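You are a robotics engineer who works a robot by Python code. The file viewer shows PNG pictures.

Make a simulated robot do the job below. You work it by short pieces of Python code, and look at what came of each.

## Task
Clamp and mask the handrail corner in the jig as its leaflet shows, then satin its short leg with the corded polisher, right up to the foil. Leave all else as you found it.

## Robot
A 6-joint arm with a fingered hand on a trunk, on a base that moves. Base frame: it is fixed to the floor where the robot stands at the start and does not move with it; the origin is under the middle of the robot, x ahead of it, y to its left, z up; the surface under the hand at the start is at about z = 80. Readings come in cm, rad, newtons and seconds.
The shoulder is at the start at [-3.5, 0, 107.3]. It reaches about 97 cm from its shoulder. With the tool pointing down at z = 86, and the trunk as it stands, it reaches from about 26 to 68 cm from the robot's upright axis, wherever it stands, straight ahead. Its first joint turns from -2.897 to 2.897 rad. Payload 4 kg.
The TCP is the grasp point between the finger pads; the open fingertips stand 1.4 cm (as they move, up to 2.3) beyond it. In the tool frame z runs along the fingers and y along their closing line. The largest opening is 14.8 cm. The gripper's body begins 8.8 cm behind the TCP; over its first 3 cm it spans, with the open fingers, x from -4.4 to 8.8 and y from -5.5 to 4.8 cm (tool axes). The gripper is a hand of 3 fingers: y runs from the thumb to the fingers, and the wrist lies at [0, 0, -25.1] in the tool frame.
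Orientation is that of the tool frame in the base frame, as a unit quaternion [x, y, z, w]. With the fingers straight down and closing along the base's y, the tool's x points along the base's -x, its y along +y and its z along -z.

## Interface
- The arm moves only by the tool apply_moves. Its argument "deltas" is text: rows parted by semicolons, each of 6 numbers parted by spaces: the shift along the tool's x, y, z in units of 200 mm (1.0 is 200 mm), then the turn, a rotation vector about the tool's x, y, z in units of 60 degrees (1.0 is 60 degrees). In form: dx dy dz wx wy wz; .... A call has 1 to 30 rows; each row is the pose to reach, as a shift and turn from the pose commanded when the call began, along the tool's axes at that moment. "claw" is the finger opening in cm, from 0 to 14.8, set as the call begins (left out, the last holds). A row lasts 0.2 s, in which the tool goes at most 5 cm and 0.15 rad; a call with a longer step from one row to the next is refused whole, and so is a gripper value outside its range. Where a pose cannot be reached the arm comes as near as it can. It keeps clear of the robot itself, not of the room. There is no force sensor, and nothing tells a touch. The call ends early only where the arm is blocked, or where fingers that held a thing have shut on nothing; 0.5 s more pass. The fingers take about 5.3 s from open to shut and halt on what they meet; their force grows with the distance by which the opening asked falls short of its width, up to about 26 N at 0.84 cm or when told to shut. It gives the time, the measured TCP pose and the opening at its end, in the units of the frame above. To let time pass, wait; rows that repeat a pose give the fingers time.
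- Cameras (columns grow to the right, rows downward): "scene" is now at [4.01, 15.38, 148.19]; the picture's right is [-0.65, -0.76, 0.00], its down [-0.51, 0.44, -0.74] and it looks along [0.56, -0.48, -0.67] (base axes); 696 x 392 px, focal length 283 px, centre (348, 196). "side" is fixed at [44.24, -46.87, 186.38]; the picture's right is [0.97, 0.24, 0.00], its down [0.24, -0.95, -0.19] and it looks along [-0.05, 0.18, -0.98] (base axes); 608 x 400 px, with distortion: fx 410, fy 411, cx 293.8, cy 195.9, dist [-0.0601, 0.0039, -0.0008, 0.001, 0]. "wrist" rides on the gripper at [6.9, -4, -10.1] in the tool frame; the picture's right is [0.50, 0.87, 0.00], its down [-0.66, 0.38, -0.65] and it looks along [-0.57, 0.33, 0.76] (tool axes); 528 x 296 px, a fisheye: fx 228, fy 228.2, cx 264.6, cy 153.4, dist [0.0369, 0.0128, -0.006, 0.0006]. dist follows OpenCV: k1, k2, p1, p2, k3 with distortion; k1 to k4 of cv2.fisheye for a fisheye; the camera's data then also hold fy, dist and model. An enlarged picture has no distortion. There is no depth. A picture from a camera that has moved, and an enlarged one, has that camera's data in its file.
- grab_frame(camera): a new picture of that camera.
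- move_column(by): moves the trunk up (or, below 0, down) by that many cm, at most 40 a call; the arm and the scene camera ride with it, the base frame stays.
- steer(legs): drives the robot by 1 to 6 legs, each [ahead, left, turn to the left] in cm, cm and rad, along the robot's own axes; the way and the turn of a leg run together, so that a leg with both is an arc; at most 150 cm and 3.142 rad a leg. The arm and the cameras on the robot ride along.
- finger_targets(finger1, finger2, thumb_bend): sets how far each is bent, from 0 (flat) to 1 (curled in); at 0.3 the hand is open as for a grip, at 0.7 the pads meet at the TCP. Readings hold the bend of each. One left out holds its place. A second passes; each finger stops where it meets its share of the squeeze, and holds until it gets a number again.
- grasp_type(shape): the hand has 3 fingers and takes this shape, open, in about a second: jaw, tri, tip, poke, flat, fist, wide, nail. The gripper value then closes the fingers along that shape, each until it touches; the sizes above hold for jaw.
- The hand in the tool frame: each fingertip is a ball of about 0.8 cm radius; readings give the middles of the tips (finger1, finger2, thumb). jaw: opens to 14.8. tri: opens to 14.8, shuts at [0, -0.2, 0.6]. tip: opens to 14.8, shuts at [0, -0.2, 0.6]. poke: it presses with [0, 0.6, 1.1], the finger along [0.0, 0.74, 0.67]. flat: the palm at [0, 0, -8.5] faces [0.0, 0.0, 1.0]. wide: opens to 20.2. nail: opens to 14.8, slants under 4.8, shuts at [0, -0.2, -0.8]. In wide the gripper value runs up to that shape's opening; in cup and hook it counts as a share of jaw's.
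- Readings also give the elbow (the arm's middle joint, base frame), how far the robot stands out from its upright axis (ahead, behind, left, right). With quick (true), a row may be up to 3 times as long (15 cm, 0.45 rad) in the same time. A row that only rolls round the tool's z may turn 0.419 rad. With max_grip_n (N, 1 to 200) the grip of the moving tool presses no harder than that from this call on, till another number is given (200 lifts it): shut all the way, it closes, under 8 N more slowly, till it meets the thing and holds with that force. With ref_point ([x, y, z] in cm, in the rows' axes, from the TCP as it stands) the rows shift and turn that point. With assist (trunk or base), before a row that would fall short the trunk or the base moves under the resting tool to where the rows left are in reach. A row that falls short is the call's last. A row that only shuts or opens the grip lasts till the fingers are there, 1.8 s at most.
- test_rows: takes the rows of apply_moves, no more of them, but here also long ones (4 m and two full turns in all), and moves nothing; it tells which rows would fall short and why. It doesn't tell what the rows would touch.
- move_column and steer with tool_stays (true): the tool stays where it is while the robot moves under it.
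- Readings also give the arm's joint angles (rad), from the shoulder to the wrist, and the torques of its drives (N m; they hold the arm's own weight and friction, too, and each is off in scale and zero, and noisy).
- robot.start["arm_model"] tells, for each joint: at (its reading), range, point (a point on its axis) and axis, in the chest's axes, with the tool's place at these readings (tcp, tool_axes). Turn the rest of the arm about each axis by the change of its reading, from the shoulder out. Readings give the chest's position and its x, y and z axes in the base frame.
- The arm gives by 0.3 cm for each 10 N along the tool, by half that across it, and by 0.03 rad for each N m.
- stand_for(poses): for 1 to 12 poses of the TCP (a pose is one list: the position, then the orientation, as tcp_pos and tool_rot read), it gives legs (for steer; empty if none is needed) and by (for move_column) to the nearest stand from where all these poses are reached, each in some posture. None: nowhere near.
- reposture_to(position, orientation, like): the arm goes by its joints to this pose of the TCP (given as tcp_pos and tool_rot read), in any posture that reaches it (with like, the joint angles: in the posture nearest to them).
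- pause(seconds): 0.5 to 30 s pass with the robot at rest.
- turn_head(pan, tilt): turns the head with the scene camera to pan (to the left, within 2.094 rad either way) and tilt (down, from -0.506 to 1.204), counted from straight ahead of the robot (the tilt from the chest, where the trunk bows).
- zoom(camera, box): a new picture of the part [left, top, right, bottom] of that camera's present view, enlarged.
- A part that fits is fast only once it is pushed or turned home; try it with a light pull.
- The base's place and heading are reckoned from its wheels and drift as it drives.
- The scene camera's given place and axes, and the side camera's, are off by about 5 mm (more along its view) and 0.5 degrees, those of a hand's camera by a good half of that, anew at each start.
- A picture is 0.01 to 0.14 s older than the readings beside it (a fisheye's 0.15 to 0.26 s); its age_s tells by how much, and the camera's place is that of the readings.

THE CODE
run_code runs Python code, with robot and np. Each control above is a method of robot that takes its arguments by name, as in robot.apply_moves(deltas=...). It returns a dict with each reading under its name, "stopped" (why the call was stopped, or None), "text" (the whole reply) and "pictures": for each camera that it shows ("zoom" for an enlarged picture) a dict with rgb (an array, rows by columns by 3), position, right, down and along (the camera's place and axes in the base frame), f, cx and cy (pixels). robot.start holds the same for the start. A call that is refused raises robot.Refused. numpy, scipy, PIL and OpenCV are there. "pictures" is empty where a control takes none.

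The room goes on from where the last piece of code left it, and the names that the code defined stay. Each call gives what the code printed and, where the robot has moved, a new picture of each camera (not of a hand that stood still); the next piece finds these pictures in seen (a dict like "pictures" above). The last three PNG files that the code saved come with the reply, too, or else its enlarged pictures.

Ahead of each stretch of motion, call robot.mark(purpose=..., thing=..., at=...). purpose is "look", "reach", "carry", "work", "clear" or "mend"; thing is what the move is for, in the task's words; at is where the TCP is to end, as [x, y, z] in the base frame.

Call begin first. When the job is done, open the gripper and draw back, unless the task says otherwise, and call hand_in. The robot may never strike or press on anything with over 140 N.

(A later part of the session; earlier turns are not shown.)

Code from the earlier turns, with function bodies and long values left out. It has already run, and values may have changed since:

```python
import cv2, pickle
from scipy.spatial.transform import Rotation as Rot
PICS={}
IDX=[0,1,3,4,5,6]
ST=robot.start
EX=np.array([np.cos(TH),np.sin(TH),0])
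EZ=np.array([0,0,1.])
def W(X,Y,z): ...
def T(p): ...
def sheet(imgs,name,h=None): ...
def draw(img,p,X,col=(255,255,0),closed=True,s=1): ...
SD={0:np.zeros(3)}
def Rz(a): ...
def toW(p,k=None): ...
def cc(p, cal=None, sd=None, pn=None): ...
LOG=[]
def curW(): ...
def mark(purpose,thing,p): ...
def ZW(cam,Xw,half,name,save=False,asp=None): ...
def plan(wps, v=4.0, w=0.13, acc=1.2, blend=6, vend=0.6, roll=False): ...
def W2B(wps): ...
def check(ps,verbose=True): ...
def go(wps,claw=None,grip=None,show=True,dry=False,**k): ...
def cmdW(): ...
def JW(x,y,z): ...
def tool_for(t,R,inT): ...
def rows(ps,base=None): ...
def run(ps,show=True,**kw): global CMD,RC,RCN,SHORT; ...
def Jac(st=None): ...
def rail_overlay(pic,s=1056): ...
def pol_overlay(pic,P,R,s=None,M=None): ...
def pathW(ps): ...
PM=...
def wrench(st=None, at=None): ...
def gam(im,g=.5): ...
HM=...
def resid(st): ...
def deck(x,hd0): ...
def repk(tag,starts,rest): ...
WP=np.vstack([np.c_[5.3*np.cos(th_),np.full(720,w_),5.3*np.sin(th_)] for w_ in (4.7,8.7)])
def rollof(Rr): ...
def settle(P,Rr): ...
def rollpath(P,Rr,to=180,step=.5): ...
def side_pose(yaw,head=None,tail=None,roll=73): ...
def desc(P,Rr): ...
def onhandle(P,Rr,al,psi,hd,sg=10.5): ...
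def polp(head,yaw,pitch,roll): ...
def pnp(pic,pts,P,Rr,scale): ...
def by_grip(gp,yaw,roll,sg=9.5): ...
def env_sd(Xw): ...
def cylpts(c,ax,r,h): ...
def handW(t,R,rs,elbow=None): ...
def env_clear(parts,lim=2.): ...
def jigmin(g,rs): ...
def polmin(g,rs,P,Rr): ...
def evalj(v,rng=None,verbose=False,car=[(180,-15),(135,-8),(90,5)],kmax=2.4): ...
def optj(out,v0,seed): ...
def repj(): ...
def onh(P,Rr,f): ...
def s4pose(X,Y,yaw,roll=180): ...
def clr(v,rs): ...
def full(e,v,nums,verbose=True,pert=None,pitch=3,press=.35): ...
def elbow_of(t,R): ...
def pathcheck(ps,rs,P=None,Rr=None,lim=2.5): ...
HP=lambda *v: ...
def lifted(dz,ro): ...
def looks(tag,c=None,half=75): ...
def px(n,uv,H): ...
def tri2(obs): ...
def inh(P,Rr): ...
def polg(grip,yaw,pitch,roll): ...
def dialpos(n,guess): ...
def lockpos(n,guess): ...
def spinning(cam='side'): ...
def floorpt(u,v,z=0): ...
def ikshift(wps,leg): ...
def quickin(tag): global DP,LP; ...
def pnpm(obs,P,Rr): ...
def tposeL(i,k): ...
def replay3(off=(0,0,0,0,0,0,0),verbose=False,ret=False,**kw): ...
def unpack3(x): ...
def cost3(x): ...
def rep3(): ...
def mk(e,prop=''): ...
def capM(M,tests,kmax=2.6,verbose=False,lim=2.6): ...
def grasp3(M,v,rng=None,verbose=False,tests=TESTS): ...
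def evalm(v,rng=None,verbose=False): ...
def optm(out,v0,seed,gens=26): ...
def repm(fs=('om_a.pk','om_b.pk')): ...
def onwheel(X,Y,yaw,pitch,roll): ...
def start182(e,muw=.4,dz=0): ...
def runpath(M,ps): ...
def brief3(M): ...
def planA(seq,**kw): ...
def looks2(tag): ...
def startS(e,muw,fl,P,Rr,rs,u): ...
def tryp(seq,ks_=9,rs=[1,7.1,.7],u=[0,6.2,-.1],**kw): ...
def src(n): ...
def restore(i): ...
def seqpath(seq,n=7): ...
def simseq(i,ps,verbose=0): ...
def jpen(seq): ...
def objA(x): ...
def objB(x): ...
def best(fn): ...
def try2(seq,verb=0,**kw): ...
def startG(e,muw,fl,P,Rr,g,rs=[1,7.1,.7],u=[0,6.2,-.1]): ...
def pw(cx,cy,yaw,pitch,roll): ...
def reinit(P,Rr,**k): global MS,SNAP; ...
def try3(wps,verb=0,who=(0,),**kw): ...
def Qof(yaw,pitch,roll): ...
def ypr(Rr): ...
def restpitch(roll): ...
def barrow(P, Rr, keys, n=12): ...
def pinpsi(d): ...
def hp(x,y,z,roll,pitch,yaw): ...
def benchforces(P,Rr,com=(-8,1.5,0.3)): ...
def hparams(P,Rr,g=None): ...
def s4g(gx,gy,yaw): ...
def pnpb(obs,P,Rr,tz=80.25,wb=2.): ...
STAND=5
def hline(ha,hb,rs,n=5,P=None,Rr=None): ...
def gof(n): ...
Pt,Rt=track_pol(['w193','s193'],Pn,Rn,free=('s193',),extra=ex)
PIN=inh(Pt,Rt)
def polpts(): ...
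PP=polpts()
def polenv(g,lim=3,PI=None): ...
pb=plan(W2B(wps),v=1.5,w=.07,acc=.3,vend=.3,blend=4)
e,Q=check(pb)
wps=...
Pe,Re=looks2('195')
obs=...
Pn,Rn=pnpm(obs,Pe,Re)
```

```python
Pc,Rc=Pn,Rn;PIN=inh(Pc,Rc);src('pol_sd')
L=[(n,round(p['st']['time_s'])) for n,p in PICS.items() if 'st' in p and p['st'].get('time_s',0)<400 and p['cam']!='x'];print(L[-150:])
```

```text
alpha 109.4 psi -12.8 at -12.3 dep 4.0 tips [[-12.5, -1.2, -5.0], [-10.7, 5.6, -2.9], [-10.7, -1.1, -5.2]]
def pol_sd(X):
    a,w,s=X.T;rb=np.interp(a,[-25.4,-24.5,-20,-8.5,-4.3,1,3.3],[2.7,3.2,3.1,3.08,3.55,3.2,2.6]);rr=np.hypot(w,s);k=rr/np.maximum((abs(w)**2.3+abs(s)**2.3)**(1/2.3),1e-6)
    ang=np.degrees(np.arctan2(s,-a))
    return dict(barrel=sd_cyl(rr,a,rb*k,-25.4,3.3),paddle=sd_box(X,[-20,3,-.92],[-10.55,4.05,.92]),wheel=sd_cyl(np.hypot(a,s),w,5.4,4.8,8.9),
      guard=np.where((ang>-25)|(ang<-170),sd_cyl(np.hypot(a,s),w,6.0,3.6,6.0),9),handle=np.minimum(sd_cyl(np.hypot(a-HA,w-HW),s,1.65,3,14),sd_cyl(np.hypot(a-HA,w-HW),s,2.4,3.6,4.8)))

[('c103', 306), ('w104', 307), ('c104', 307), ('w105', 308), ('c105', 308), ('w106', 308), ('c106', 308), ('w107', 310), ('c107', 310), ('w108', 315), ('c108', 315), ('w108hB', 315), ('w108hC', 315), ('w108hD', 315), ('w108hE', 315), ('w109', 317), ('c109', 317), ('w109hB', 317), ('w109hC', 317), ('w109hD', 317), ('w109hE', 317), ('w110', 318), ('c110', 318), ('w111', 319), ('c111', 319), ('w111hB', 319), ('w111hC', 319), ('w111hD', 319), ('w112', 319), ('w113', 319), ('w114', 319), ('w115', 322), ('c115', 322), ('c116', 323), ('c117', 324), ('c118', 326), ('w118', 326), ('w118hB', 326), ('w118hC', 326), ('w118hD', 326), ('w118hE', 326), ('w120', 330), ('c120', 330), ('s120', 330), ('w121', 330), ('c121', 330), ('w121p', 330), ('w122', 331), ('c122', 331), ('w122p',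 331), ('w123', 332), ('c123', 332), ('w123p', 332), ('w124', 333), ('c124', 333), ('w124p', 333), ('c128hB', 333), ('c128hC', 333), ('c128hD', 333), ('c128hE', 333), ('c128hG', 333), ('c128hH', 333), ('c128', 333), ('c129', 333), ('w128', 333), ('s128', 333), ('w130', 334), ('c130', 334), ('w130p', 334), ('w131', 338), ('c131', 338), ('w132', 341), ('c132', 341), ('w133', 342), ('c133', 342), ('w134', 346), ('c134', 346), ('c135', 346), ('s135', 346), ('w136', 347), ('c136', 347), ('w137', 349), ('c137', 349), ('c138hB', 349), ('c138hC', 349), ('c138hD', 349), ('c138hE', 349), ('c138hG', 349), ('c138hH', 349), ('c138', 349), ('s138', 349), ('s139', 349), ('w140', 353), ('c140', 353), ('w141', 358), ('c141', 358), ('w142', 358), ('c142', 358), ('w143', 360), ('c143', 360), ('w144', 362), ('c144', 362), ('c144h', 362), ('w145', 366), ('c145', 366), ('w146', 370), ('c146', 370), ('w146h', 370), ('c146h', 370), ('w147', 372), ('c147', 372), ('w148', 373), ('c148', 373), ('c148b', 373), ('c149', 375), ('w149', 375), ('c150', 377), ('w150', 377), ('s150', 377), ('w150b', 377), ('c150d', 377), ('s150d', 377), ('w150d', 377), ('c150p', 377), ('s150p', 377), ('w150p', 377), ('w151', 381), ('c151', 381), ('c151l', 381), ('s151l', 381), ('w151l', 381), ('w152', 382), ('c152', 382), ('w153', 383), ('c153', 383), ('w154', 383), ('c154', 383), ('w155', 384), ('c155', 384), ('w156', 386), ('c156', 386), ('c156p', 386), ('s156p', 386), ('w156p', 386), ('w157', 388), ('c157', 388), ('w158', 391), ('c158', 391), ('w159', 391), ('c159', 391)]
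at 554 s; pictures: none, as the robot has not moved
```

```python
for pitch in (4,8,11):
    print(pitch,ikshift([tool_for(*polp((29,-40.3,94.5),0,pitch,90),PIN),tool_for(*polp((34.3,-40.3,90.4),0,pitch,90),PIN),tool_for(*polp((25.5,-40.3,90.4),0,pitch,90),PIN)],[0,0,0])[1])
    for X in (25.5,34.3):
        g=tool_for(*polp((X,-40.3,90.5),0,pitch,90),PIN);print('   ',X,polenv(g,2.),env_clear(handW(*g,[1,6.6,.6],elbow_of(*g)),3))
wps=[tool_for(*polp((44,-58,97.8),0,3,97),PIN),tool_for(*polp((32,-45,97.3),0,6,92),PIN),tool_for(*polp((29,-40.3,93.5),0,7,90),PIN)]
pb=plan(W2B(wps),v=1.8,w=.07,acc=.3,vend=.3,blend=5);e,Q=check(pb);print(Q[::3][:,IDX].round(2))
for g in pathW(pb)[::2]: print(polenv(g),env_clear(handW(*g,[1,6.4,.6],elbow_of(*g)),3))
print(robot.test_rows(deltas=rows(pb[:30]))['text'])
```

```text
4 [(np.float64(0.0), [-0.15, 0.12, 0.0, 2.31, 0.69, 0.3, -2.53]), (np.float64(0.0), [-0.08, 0.3, 0.0, 2.18, 0.83, 0.3, -2.74]), (np.float64(0.2), [-0.2, 0.18, 0.0, 2.42, 1.18, 0.18, -3.0])]
    25.5 {'wheel': {'short': -0.0, 'pinA': 1.49}} {}
    34.3 {'wheel': {'long': -0.07, 'short': -0.0}, 'barrel': {'knob1': 1.52, 'strap1': 1.28, 'long': 1.62}} {'f2': {'short': 2.92}}
8 [(np.float64(0.0), [-0.13, 0.12, 0.0, 2.27, 0.6, 0.42, -2.43]), (np.float64(0.0), [-0.07, 0.3, 0.0, 2.13, 0.69, 0.41, -2.58]), (np.float64(0.0), [-0.17, 0.17, 0.0, 2.38, 0.9, 0.27, -2.72])]
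    25.5 {'wheel': {'short': 0.02, 'pinA': 1.51}} {}
    34.3 {'wheel': {'long': -0.08, 'short': -0.0}, 'barrel': {'knob1': 1.52, 'strap1': 1.28, 'long': 1.62}} {}
11 [(np.float64(0.0), [-0.11, 0.12, 0.0, 2.23, 0.56, 0.5, -2.39]), (np.float64(0.0), [-0.06, 0.3, 0.0, 2.09, 0.63, 0.49, -2.51]), (np.float64(0.0), [-0.16, 0.17, 0.0, 2.35, 0.77, 0.35, -2.58])]
    25.5 {'wheel': {'short': -0.0, 'pinA': 1.54}} {}
    34.3 {'wheel': {'long': -0.08, 'short': 0.02}, 'barrel': {'knob1': 1.52, 'strap1': 1.28, 'long': 1.62}} {}
rows 29 max err 0.00 qmin [-0.131  0.087  0.     1.7    0.37   0.364 -2.725] qmax [ 0.393  0.46   0.     2.283  0.662  0.65  -2.474] qend [-0.131  0.145  0.     2.283  0.662  0.364 -2.504]
[[ 0.39  0.46  1.7   0.37  0.64 -2.72]
 [ 0.38  0.42  1.75  0.39  0.64 -2.72]
 [ 0.37  0.35  1.83  0.41  0.65 -2.72]
 [ 0.33  0.27  1.93  0.44  0.65 -2.71]
 [ 0.25  0.19  2.04  0.47  0.61 -2.66]
 [ 0.15  0.13  2.13  0.49  0.57 -2.59]
 [ 0.05  0.09  2.2   0.51  0.52 -2.51]
 [-0.03  0.09  2.25  0.55  0.46 -2.47]
 [-0.09  0.12  2.27  0.61  0.4  -2.48]
 [-0.13  0.14  2.28  0.65  0.37 -2.5 ]]
{} {}
{} {}
{} {}
{} {}
{} {}
{} {}
{} {}
{} {}
{} {}
{} {}
{} {}
{} {}
{} {}
{} {}
{'wheel': {'short': 2.92}} {}
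every row is in reach
fingertips at the last pose, as now bent (base frame): [[0.2, -44.2, 90.0], [4.5, -38.5, 91.9], [1.9, -44.7, 89.7]]
at 557 s; pictures: scene, wrist, side
```

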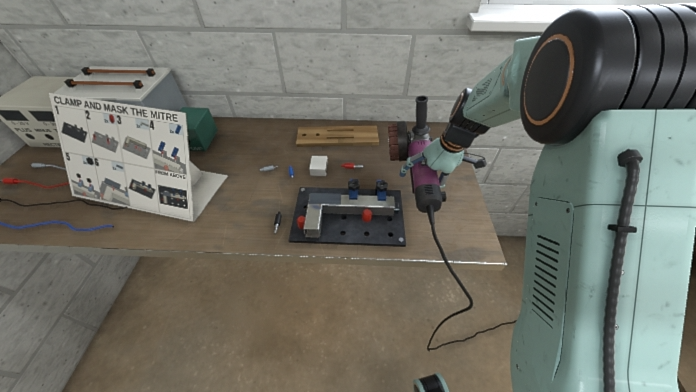

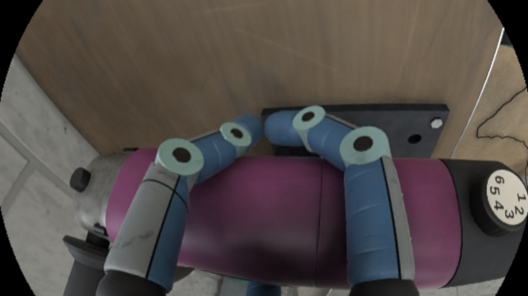

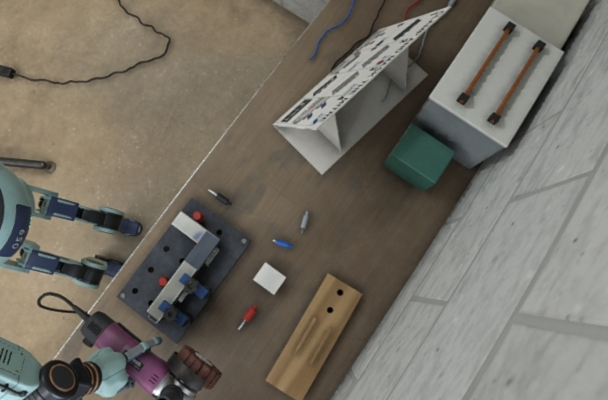

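```python
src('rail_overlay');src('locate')
cL=W(31.5,-34.5,85.3)
ZW('scene',cL,26,'c197');ZW('side',cL,36,'s197')
a=rail_overlay('c197') if True else None
print(type(a))
sheet([gam(cv2.resize(PICS['c197']['rgb'],None,fx=2,fy=2,interpolation=cv2.INTER_CUBIC),.8)],'a1');sheet([gam(cv2.resize(PICS['s197']['rgb'],None,fx=2,fy=2,interpolation=cv2.INTER_CUBIC),.8)],'a2')
```

```text
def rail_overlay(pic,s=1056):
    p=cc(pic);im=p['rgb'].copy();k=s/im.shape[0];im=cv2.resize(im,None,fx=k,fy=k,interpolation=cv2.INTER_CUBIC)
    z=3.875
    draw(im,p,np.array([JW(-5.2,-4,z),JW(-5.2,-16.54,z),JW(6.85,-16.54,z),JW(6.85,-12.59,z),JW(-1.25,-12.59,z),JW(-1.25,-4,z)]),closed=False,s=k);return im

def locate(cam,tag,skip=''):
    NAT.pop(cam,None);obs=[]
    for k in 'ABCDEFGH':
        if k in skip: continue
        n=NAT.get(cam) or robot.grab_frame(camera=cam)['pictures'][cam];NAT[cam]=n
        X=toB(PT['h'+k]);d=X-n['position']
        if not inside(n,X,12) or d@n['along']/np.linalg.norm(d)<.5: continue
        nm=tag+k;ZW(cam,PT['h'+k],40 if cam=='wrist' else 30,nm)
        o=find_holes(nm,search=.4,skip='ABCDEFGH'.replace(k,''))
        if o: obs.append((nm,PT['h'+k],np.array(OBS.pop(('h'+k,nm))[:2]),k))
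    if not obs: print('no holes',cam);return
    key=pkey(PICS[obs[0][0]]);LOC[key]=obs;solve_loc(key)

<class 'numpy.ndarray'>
at 559 s; pictures: a1.png, a2.png
```

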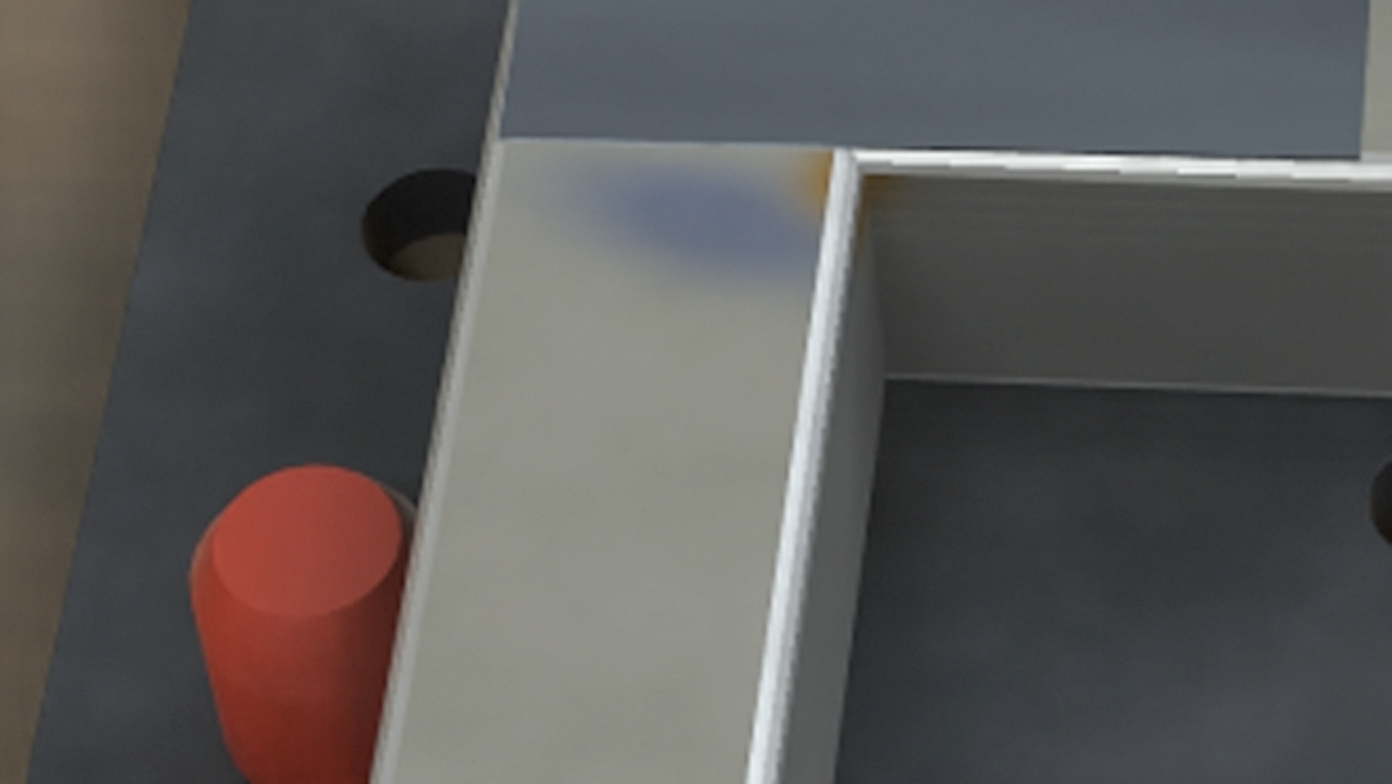

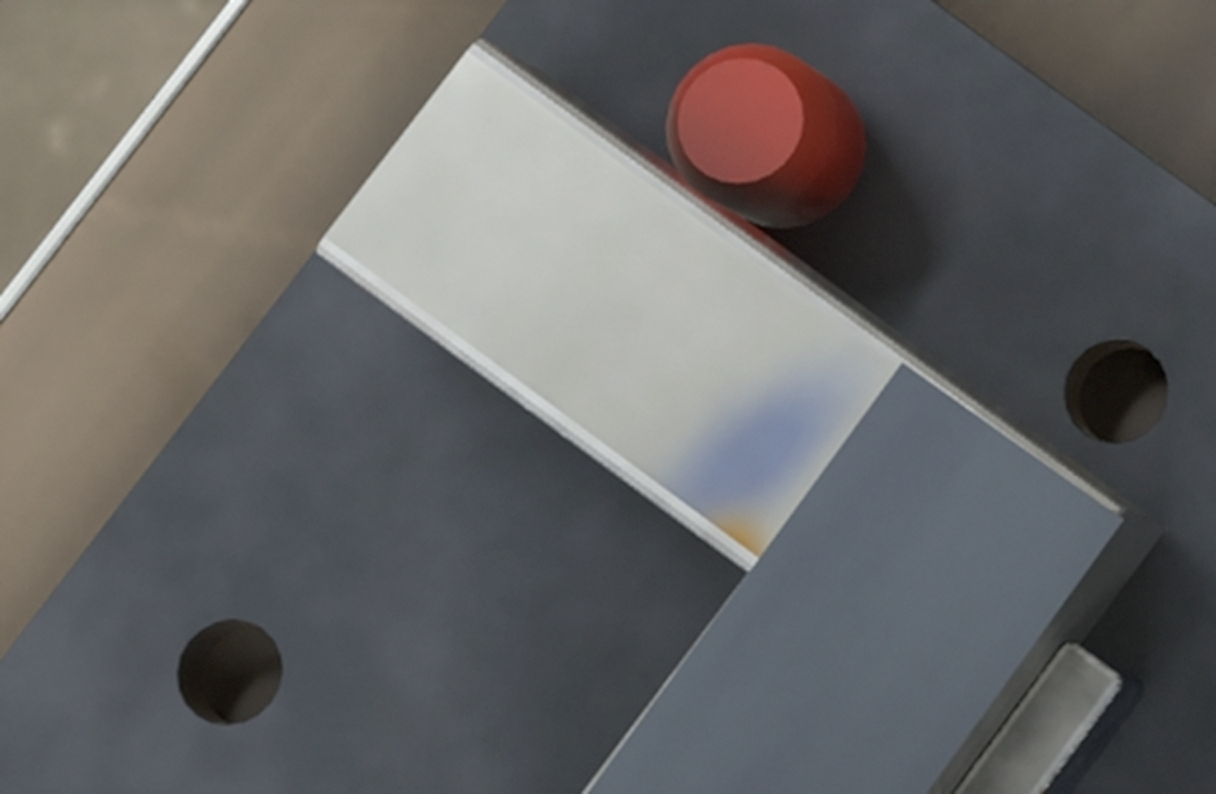

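```python
wps=[tool_for(*polp((44,-58,97.8),0,3,97),PIN),tool_for(*polp((31.5,-45,97.3),0,6,92),PIN),tool_for(*polp((28,-40.3,93.5),0,8,90),PIN)]
mark('carry','polisher',wps[-1][0])
r=go(wps,v=1.9,w=.07,acc=.3,vend=.3,blend=5)
print(wrench());ST_air=dict(ST);quickin('198')
def looks3(tag,hs=60,hc=55):
    t,R=curW();Pe,Re=t+R@PIN[0],R@PIN[1];c=Pe+Re@[-2,3,0]
    ZW('side',c,hs,'s'+tag);ZW('scene',c,hc,'c'+tag);sheet([gam(pol_overlay('s'+tag,Pe,Re,800,HM+PM),.8)],'a2');sheet([gam(pol_overlay('c'+tag,Pe,Re,800,HM+PM),.8)],'a3');print(desc(Pe,Re));return Pe,Re
Pe,Re=looks3('198',85,75)
```

```text
rows 29 max err 0.00 qmin [-0.14   0.077  0.     1.7    0.37   0.377 -2.725] qmax [ 0.393  0.46   0.     2.3    0.651  0.65  -2.464] qend [-0.14   0.128  0.     2.3    0.651  0.377 -2.48 ]
t 566.2 stopped None | TCP(table) [ 16.28  -41.338  90.69 ] head 137.1 z-axis [ 0.094  0.319 -0.943] meas-cmd [ 0.18  -0.186 -0.052] rot err [ 0.007  0.002 -0.001] w 0.33
  tips [[1.15, 0.54, 0.26], [-5.34, 3.74, 0.99], [0.06, -0.76, 0.86]] bend [0.69, 0.39, 0.7]
  q [-0.136, 0.133, 0.0, 2.295, 0.641, 0.375, -2.473] tq [0.35, -23.92, -1.95, -11.13, 0.99, -1.13, -0.17] chest [-43.3, -54.22, 107.75] base [-36.53, -54.24, -0.02]
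(array([  1.1,  -1.3, -22.7]), array([-74., 124.,  17.]))
dial [470.3 304.4] 2574.0 lock [142.8 277.8] moved [-1.6  2.6] [ 3.4 -3.7]
head [ 28.2 -40.5  93.5] grip [ 16.8 -40.5  95. ] tail [  4.4 -40.4  96.7] yaw -0.1 roll 90.3
at 569 s; pictures: scene, wrist, side, a2.png, a3.png
```

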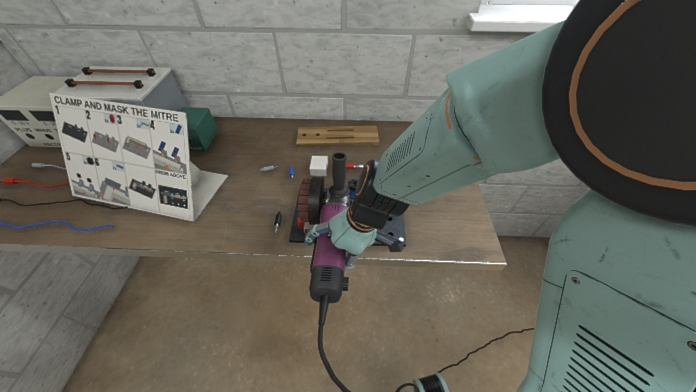

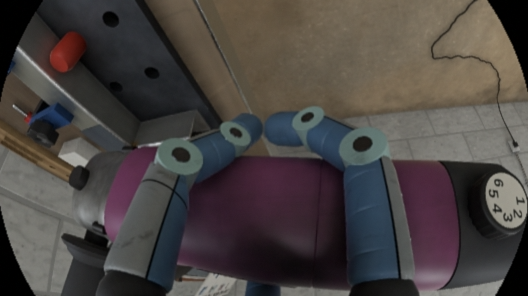

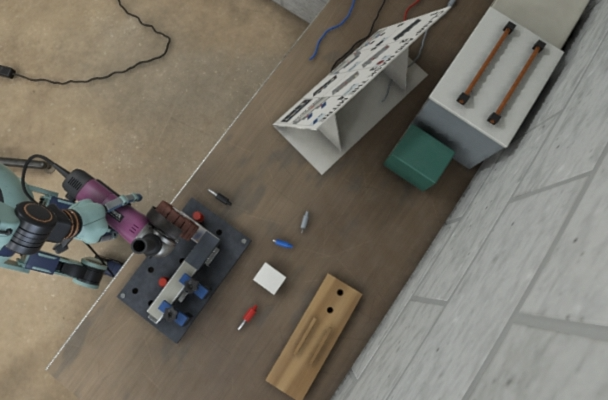

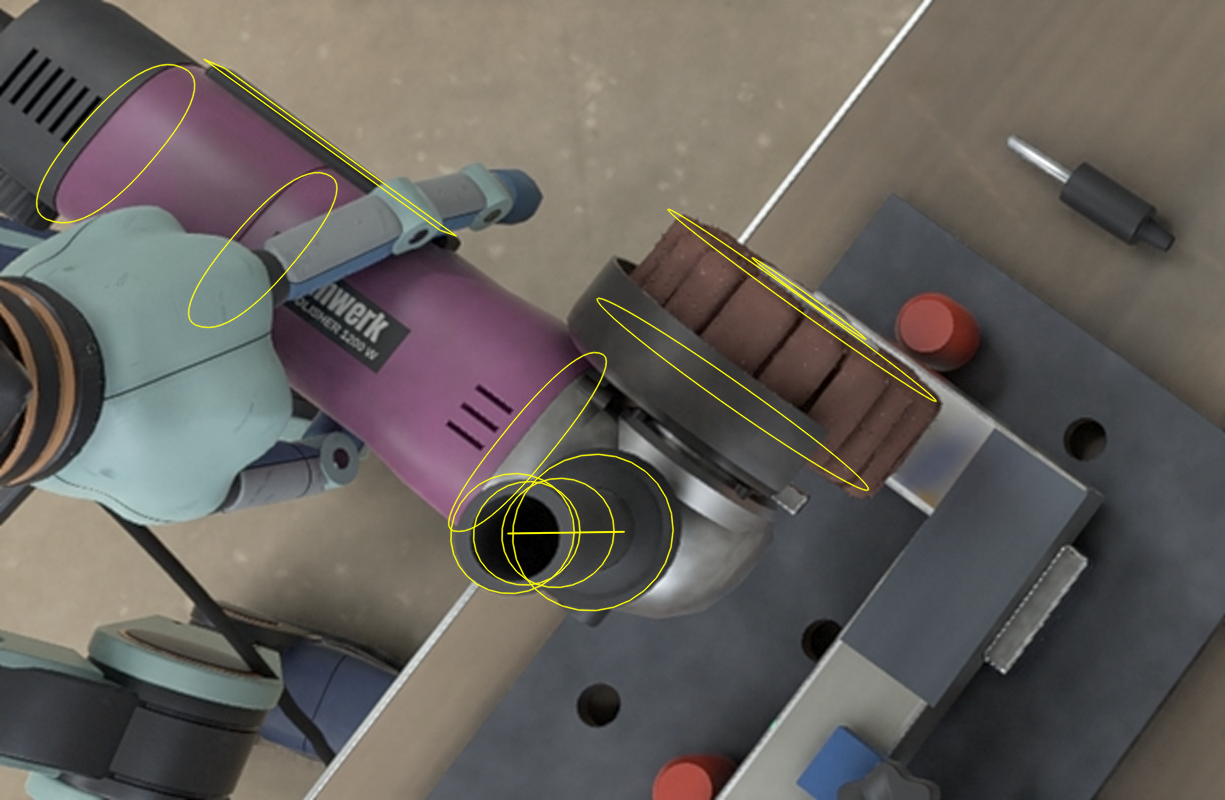

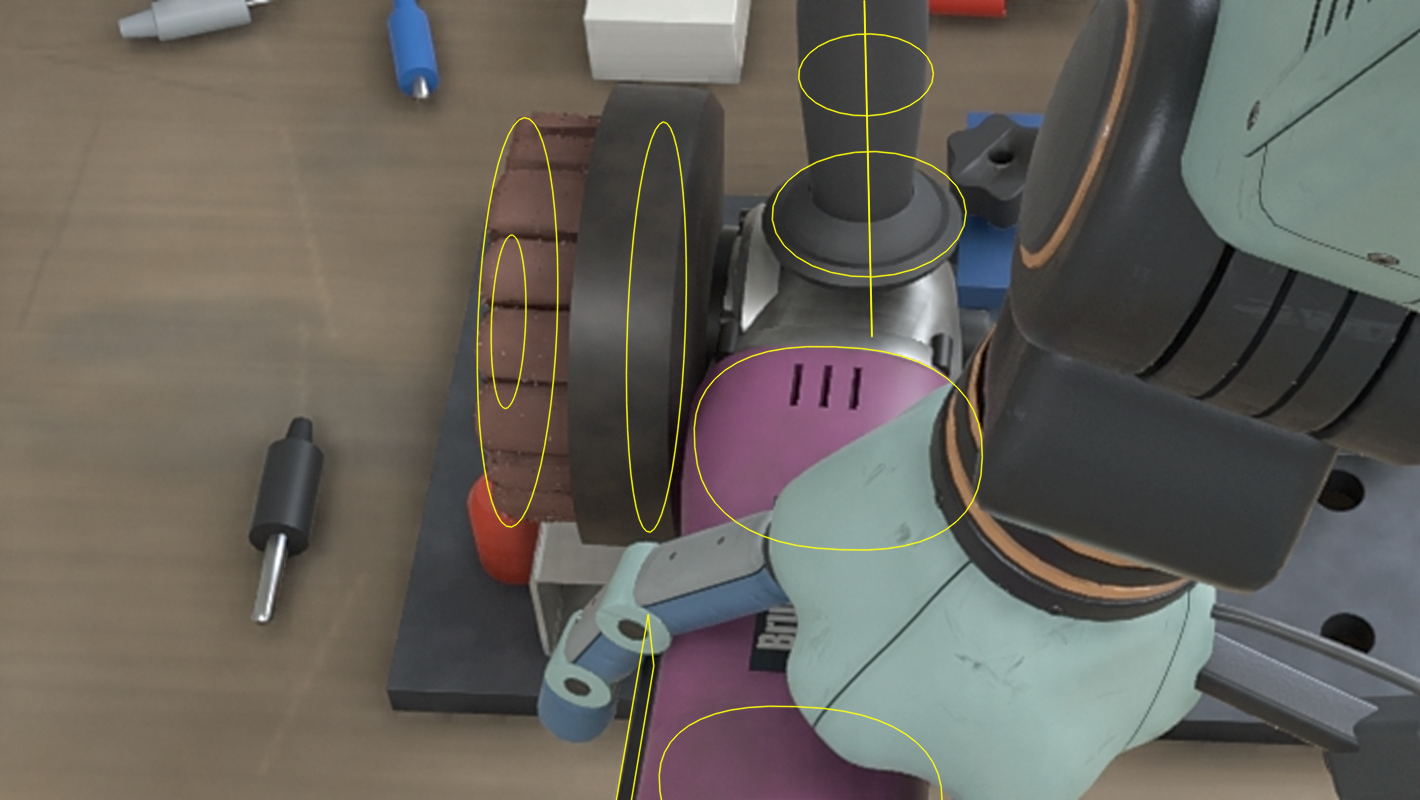

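```python
obs=[('s198','htop',(516,534),800),('s198','LfB',(411,331),800),('s198','LfS',(380,373),800),('s198','v2f',(498,431),800),('s198','v2r',(463,405),800),('s198','v1f',(513,413),800),('s198','v3r',(447,424),800),('c198','v2f',(826,366),800),('c198','v2r',(824,407),800),('s198','r6a',(38,50),800),('s198','r1a',(101,98),800),('s198','r1b',(63,140),800)]
Pn,Rn=pnpm(obs,Pe,Re);print(desc(Pn,Rn),hparams(Pn,Rn),ypr(Rn))
ZW('scene',Pe+Re@[-22,0,3],40,'c198t');ZW('scene',Pe+Re@[0,0,13],30,'c198h');ZW('scene',W(25.7,-33.6,85),30,'c198e')
sheet([gam(rail_overlay('s198',800),.8)],'a1');sheet([gam(rail_overlay('c198e',500),.8),gam(pol_overlay('c198h',Pn,Rn,500,HM+PM),.8)],'a2');sheet([gam(pol_overlay('c198t',Pn,Rn,700,HM+PM),.8)],'a3')
print([T(JW(*x,3.875)).round(2) for x in [(-5.2,-16.54),(6.85,-16.54),(6.85,-12.59),(-1.25,-12.59)]])
```

```text
res [0.13 0.04 0.11 0.07 0.07 0.08 0.07 0.08 0.02 0.05 0.07 0.13]
head [ 28.5 -40.4  93.3] grip [ 17.1 -40.2  94.8] tail [  4.7 -40.   96.3] yaw -0.8 roll 89.9 [109.  -12.  130.2 -12.6  -2.4   3.6] [-0.85   7.197 89.851]
[array([ 37.73, -31.55,  85.28]), array([ 25.68, -31.59,  85.28]), array([ 25.69, -35.54,  85.28]), array([ 33.79, -35.52,  85.28])]
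at 572 s; pictures: a1.png, a2.png, a3.png
```

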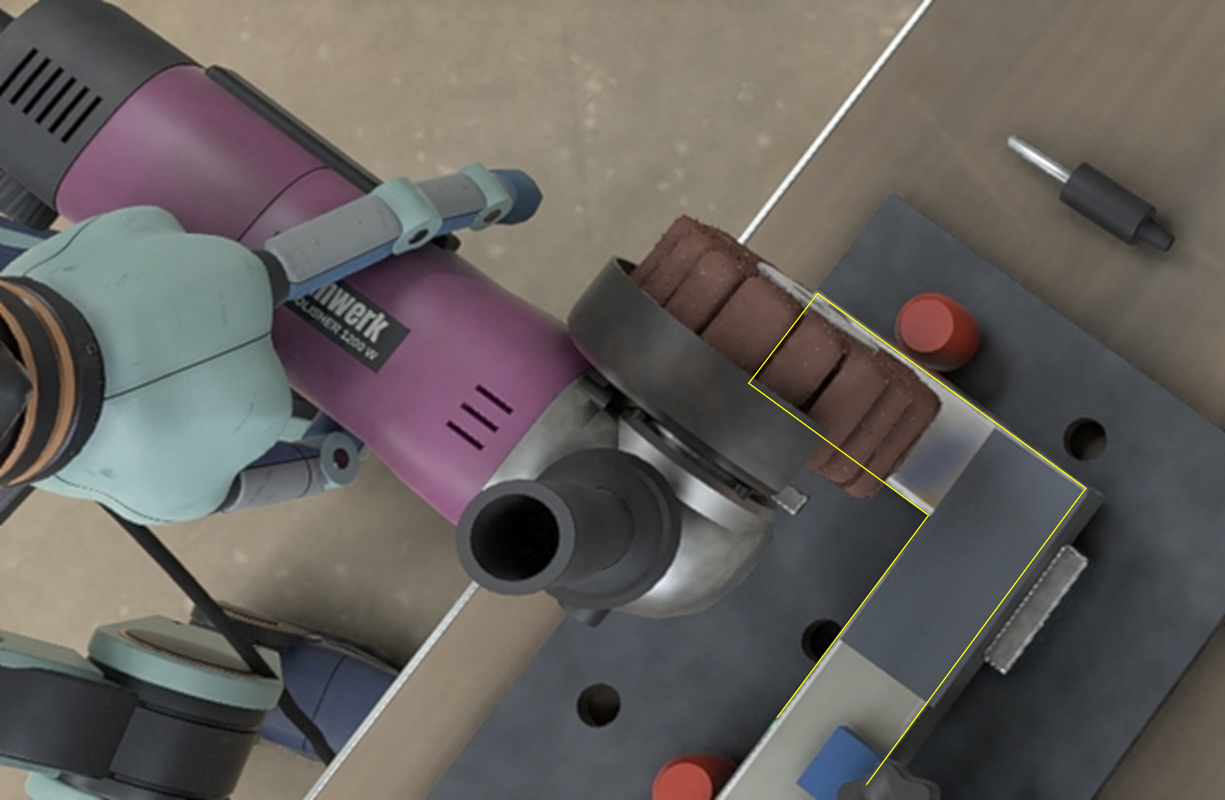

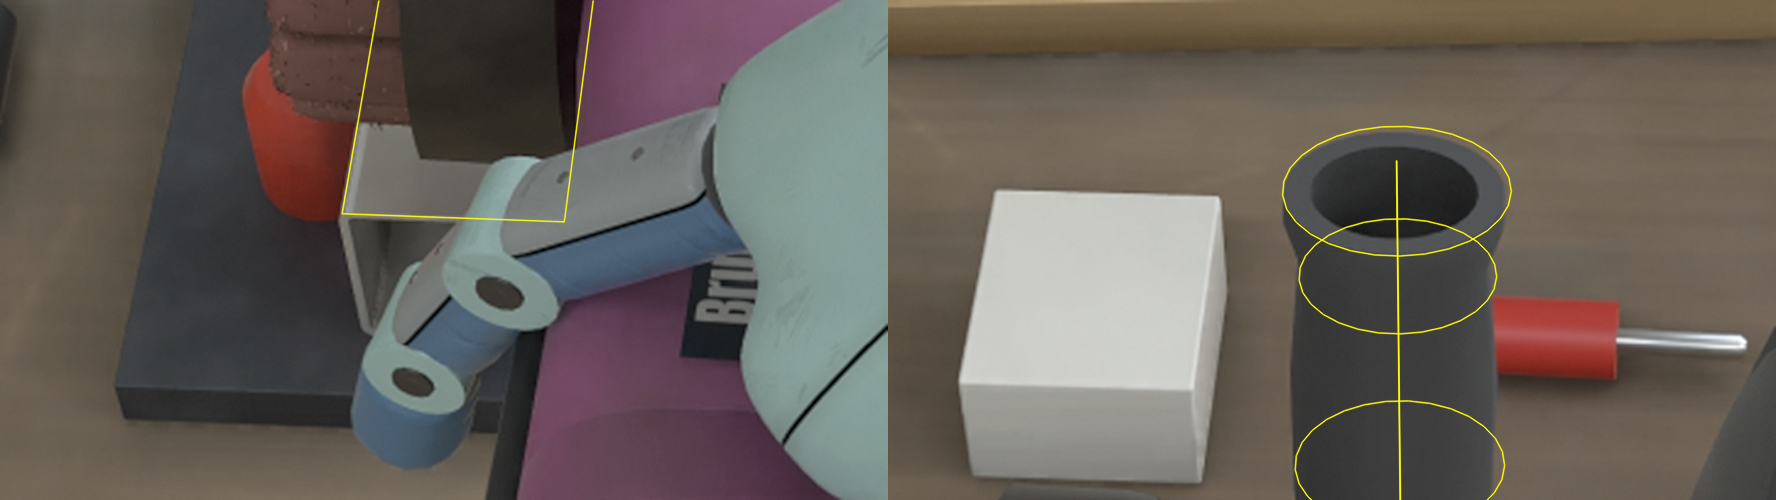

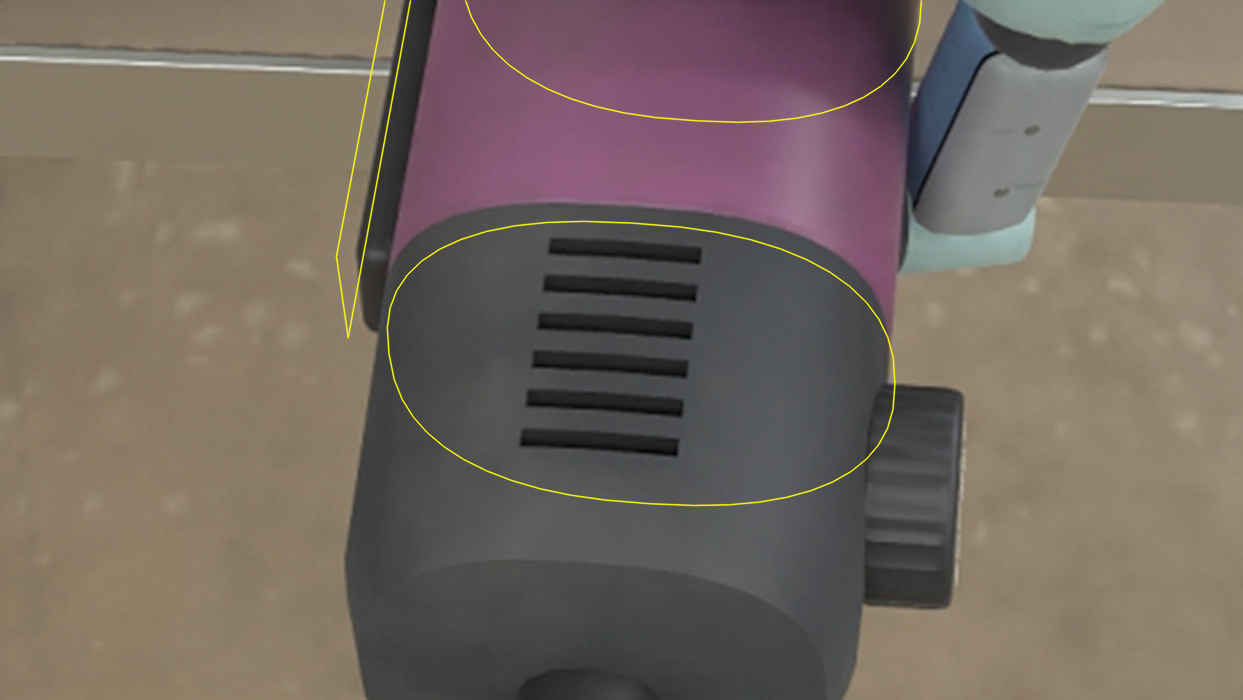

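```python
obs2=obs+[('c198h','htop',(1395-888,192),500),('c198t','r1a',(549,246),700),('c198t','r1b',(701,255),700),('c198t','r6a',(521,437),700),('c198t','r6b',(678,447),700)]
Pn,Rn=pnpm(obs2,Pn,Rn);print(desc(Pn,Rn),ypr(Rn),'wheel',T(Pn+Rn@[0,6.7,0]));PIN=inh(Pn,Rn);Pc,Rc=Pn,Rn
# where are the wheel's two faces?
ZW('side',Pn+Rn@[0,6.7,0],32,'s198w');ZW('scene',Pn+Rn@[0,6.7,0],45,'c198w')
def wheelov(n,P,Rr,H=800):
    p=cc(n);im=p['rgb'].copy();k=H/im.shape[0];im=cv2.resize(im,None,fx=k,fy=k,interpolation=cv2.INTER_CUBIC);th=np.linspace(0,2*np.pi,73)
    for w_ in (4.7,8.7): draw(im,p,P+np.c_[5.3*np.cos(th),np.full(73,w_),5.3*np.sin(th)]@Rr.T,closed=False,s=k)
    return im
sheet([gam(wheelov('s198w',Pn,Rn),.7)],'a1');sheet([gam(wheelov('c198w',Pn,Rn),.7)],'a2')
SG=np.array([.4,.35,.35,.15,.12,.06])
def jcols(st,pts,dirs):
    Jm=Jac(st);Q=Rz(SD[STAND][2]);t=toW(np.array(st['tcp_pos']));return np.array([-Jm.T@np.r_[Q.T@f,Q.T@np.cross(x-t,f)/100] for x,f in zip(pts,dirs)]).T
def polof(st):
    t=toW(np.array(st['tcp_pos']));R=Rz(SD[STAND][2])@Rot.from_quat(st['tool_rot']).as_matrix();return t+R@PIN[0],R@PIN[1]
def gravres(st):
    P,Rr=polof(st);return resid(st)-jcols(st,[P+Rr@[-7.5,1.8,0]],[-EZ*22.8])[:,0]
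print(gravres(ST_air),gravres(LOG[-2]))
OFF=(gravres(ST_air)+gravres(LOG[-2]))/2
def contactF(st=None):
    st=st or ST;P,Rr=polof(st);c=P+Rr[:,1]*6.7-EZ*5.3;A=jcols(st,[c,c],[EZ,EX])/SG[:,None];d=(gravres(st)-OFF)/SG;x=np.linalg.lstsq(A,d,rcond=None)[0]
    return x.round(1),np.sqrt(np.diag(np.linalg.inv(A.T@A))).round(1),(A@x-d).round(1)
print(contactF(),contactF(LOG[-2]),T(curW()[0]-cmdW()[0]))
```

```text
res [0.26 0.03 0.1  0.05 0.05 0.06 0.06 0.07 0.01 0.02 0.05 0.09 0.19 0.07 0.07 0.07 0.07]
head [ 28.5 -40.4  93.2] grip [ 17.1 -40.2  94.8] tail [  4.7 -40.   96.5] yaw -1.0 roll 89.7 [-0.958  7.751 89.71 ] wheel [ 28.62  -33.694  93.272]
alpha 108.9 psi -12.4 at -12.5 dep 3.6 tips [[-12.8, -1.5, -4.8], [-11.0, 5.2, -2.9], [-11.0, -1.4, -5.0]]
[-0.563 -0.035  0.067  0.246  0.125  0.126] [-0.184  0.169  0.075  0.028  0.101 -0.035]
(array([ 0.2, -0.2]), array([0.5, 0.4]), array([ 0.7,  0.5, -0. , -0.7, -0.4, -1. ])) (array([-0.1,  0.3]), array([0.5, 0.5]), array([-0.5, -0.3,  0.2,  0.6,  0.6,  1. ])) [ 0.179 -0.187 -0.052]
at 574 s; pictures: a1.png, a2.png
```

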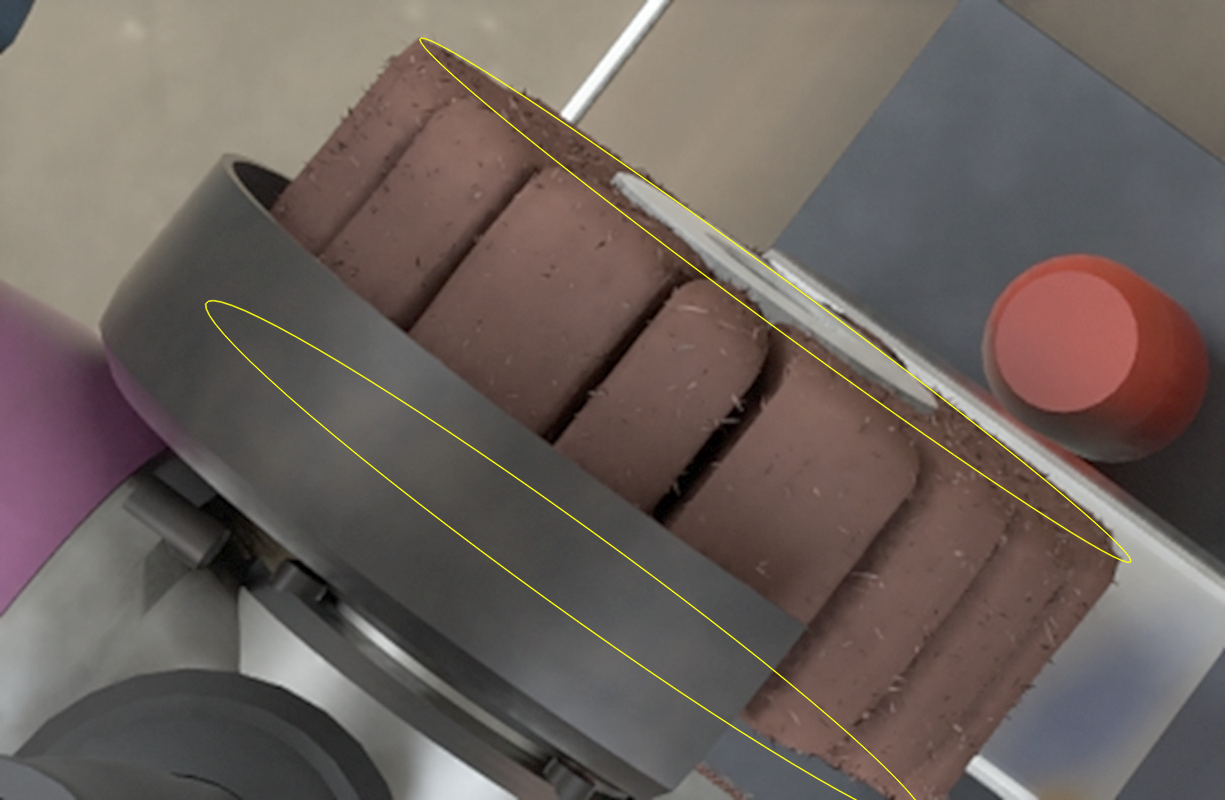

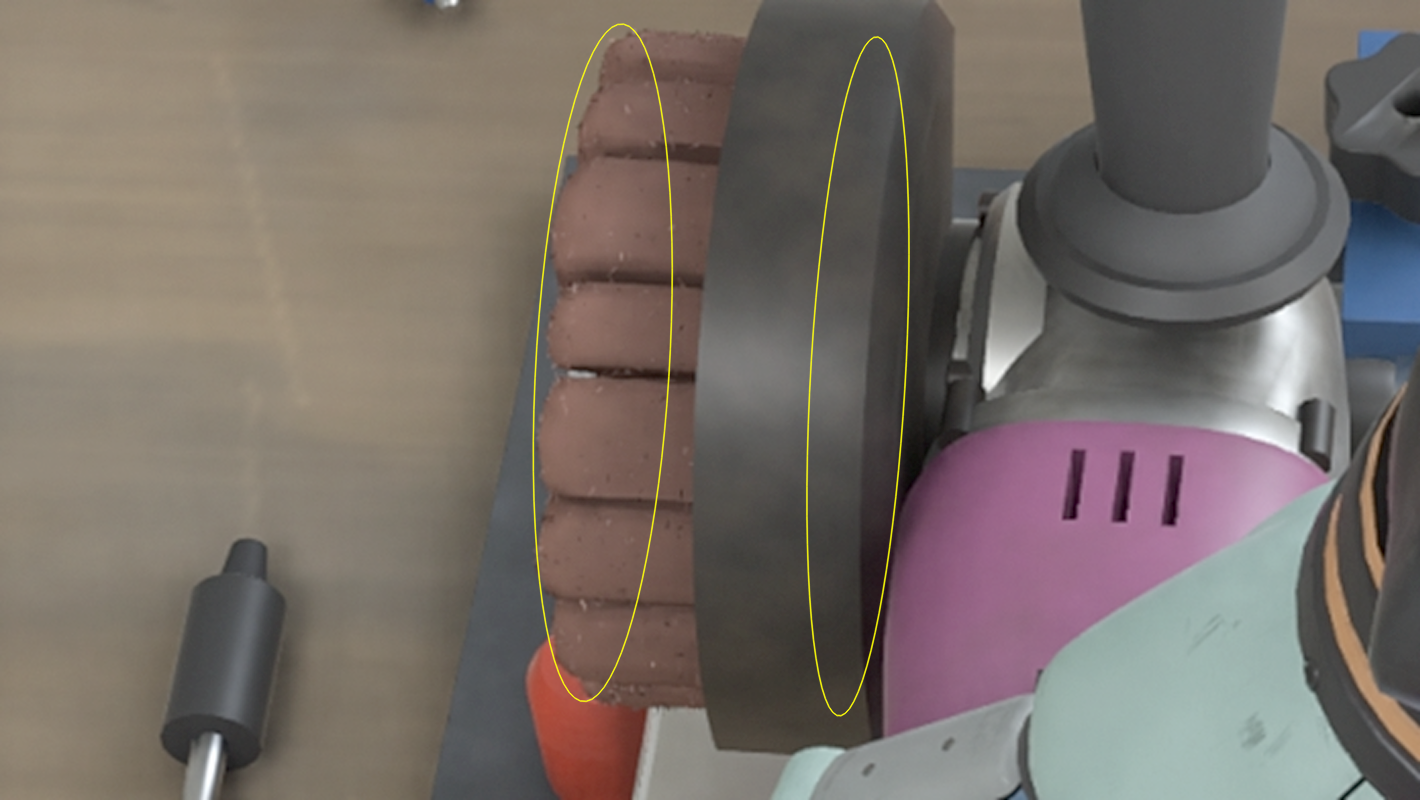

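```python
DOFF=curW()[0]-cmdW()[0];ROFF=curW()[1]@cmdW()[1].T
def wp(X,d,Y=-33.5,yaw=1.,pitch=8,roll=91.7):
    Q=Qof(yaw,pitch,roll);dn=-EZ+Q[:,1]*Q[2,1];dn/=np.linalg.norm(dn);P=W(X,Y,85.28-d)-Q[:,1]*6.65-dn*5.3;t,R=tool_for(P,Q,PIN);return t-DOFF,ROFF.T@R
pb1=plan(W2B([wp(29,-.4),wp(30.3,.5),wp(32,.6)]),v=.55,w=.04,acc=.3,vend=.3,blend=.6);assert check(pb1)[0]<.3
assert check(plan(W2B([wp(34.2,1.3),wp(25.6,1.3),wp(22.3,-2,pitch=10)]),v=2))[0]<.3
mark('work','short leg of the handrail corner',wp(34,.8)[0])
r=run(pb1);F1=contactF();print(F1);S1=dict(ST)
c=W(30,-37,91);ZW('side',c,70,'s199');ZW('scene',c,62,'c199')
Fz=F1[0][0];d=float(np.clip(.6+(6-Fz)*.13,.1,1.25));print('d',d)
r=run(plan(W2B([wp(33,d),wp(33.9,d)]),v=.5,acc=.3,vend=.3,blend=.3)+[tuple(W2B([wp(x,d)])[0]) for x in np.r_[33.9,33.7,np.arange(33.3,25.8,-.5),25.6]]);F2=contactF();print(F2);S2=dict(ST)
mark('look','short leg of the handrail corner',wp(22.3,-2,pitch=10)[0])
r=run(plan(W2B([wp(25.2,-.6),wp(22.3,-2,pitch=10)]),v=.9,w=.04,acc=.5,vend=.4,blend=.6));print(contactF())
quickin('200');ZW('side',cL,36,'s200');ZW('scene',cL,26,'c200')
sheet([gam(cv2.resize(PICS['s200']['rgb'],None,fx=2,fy=2,interpolation=cv2.INTER_CUBIC),.8)],'a1')
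sheet([gam(pol_overlay('s199',*polof(S1),800,HM+PM),.8)],'a2');sheet([gam(pol_overlay('c199',*polof(S1),800,HM+PM),.8)],'a3')
```

```text
rows 11 max err 0.00 qmin [-0.138  0.138  0.     2.184  0.613  0.366 -2.528] qmax [-0.101  0.262  0.     2.293  0.646  0.391 -2.484] qend [-0.101  0.262  0.     2.184  0.613  0.391 -2.523]
rows 13 max err 0.00 qmin [-0.229  0.048  0.     2.171  0.56   0.295 -2.593] qmax [-0.093  0.278  0.     2.416  0.732  0.397 -2.35 ] qend [-0.229  0.048  0.     2.416  0.56   0.365 -2.35 ]
t 577.4 stopped None | TCP(table) [ 20.036 -41.477  87.86 ] head 139.1 z-axis [ 0.089  0.296 -0.951] meas-cmd [ 0.263 -0.166  0.087] rot err [ 0.01  -0.01  -0.001] w 0.38
  tips [[1.15, 0.54, 0.26], [-5.51, 3.6, 0.98], [0.06, -0.76, 0.86]] bend [0.69, 0.38, 0.7]
  q [-0.098, 0.255, 0.0, 2.192, 0.621, 0.377, -2.534] tq [0.82, -24.5, -1.38, -9.25, 0.86, -0.38, -0.21] chest [-43.29, -54.23, 107.76] base [-36.53, -54.24, -0.02]
(array([2.8, 0.9]), array([0.5, 0.4]), array([-1.1,  0. ,  0.3, -0.8, -0.6,  0.2]))
d 1.016
t 584.6 stopped None | TCP(table) [ 13.523 -41.353  87.5  ] head 138.8 z-axis [ 0.082  0.293 -0.953] meas-cmd [ 0.149 -0.043  0.143] rot err [ 0.007 -0.003  0.004] w 0.47
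  tips [[1.22, 0.63, 0.27], [-5.57, 3.52, 0.97], [-0.01, -0.9, 0.8]] bend [0.69, 0.38, 0.7]
  q [-0.182, 0.178, 0.0, 2.368, 0.749, 0.276, -2.595] tq [-0.64, -20.34, -1.34, -7.18, 0.48, 0.43, -0.27] chest [-43.32, -54.23, 107.75] base [-36.53, -54.24, -0.02]
(array([4. , 2.6]), array([0.6, 0.4]), array([ 0.8, -0.6,  1.3, -0.9, -0.6, -0.2]))
t 587.7 stopped None | TCP(table) [ 10.334 -41.383  90.63 ] head 138.8 z-axis [ 0.047  0.286 -0.957] meas-cmd [ 0.331 -0.07  -0.169] rot err [ 0.01   0.003 -0.   ] w 0.41
  tips [[1.17, 0.53, 0.24], [-5.53, 3.54, 0.93], [0.02, -0.68, 0.87]] bend [0.69, 0.38, 0.7]
  q [-0.229, 0.052, 0.0, 2.414, 0.541, 0.36, -2.334] tq [0.49, -20.75, -1.28, -10.08, 0.93, -1.33, -0.22] chest [-43.31, -54.21, 107.75] base [-36.53, -54.23, -0.02]
(array([ 0.9, -0.3]), array([0.6, 0.4]), array([-0. ,  0. , -0.7, -1.4,  0.3,  0.4]))
dial [470.2 318.1] 3098.0 lock [145.  275.3] moved [-0.1 13.7] [ 2.3 -2.5]
at 590 s; pictures: scene, wrist, side, a1.png, a2.png, a3.png
```

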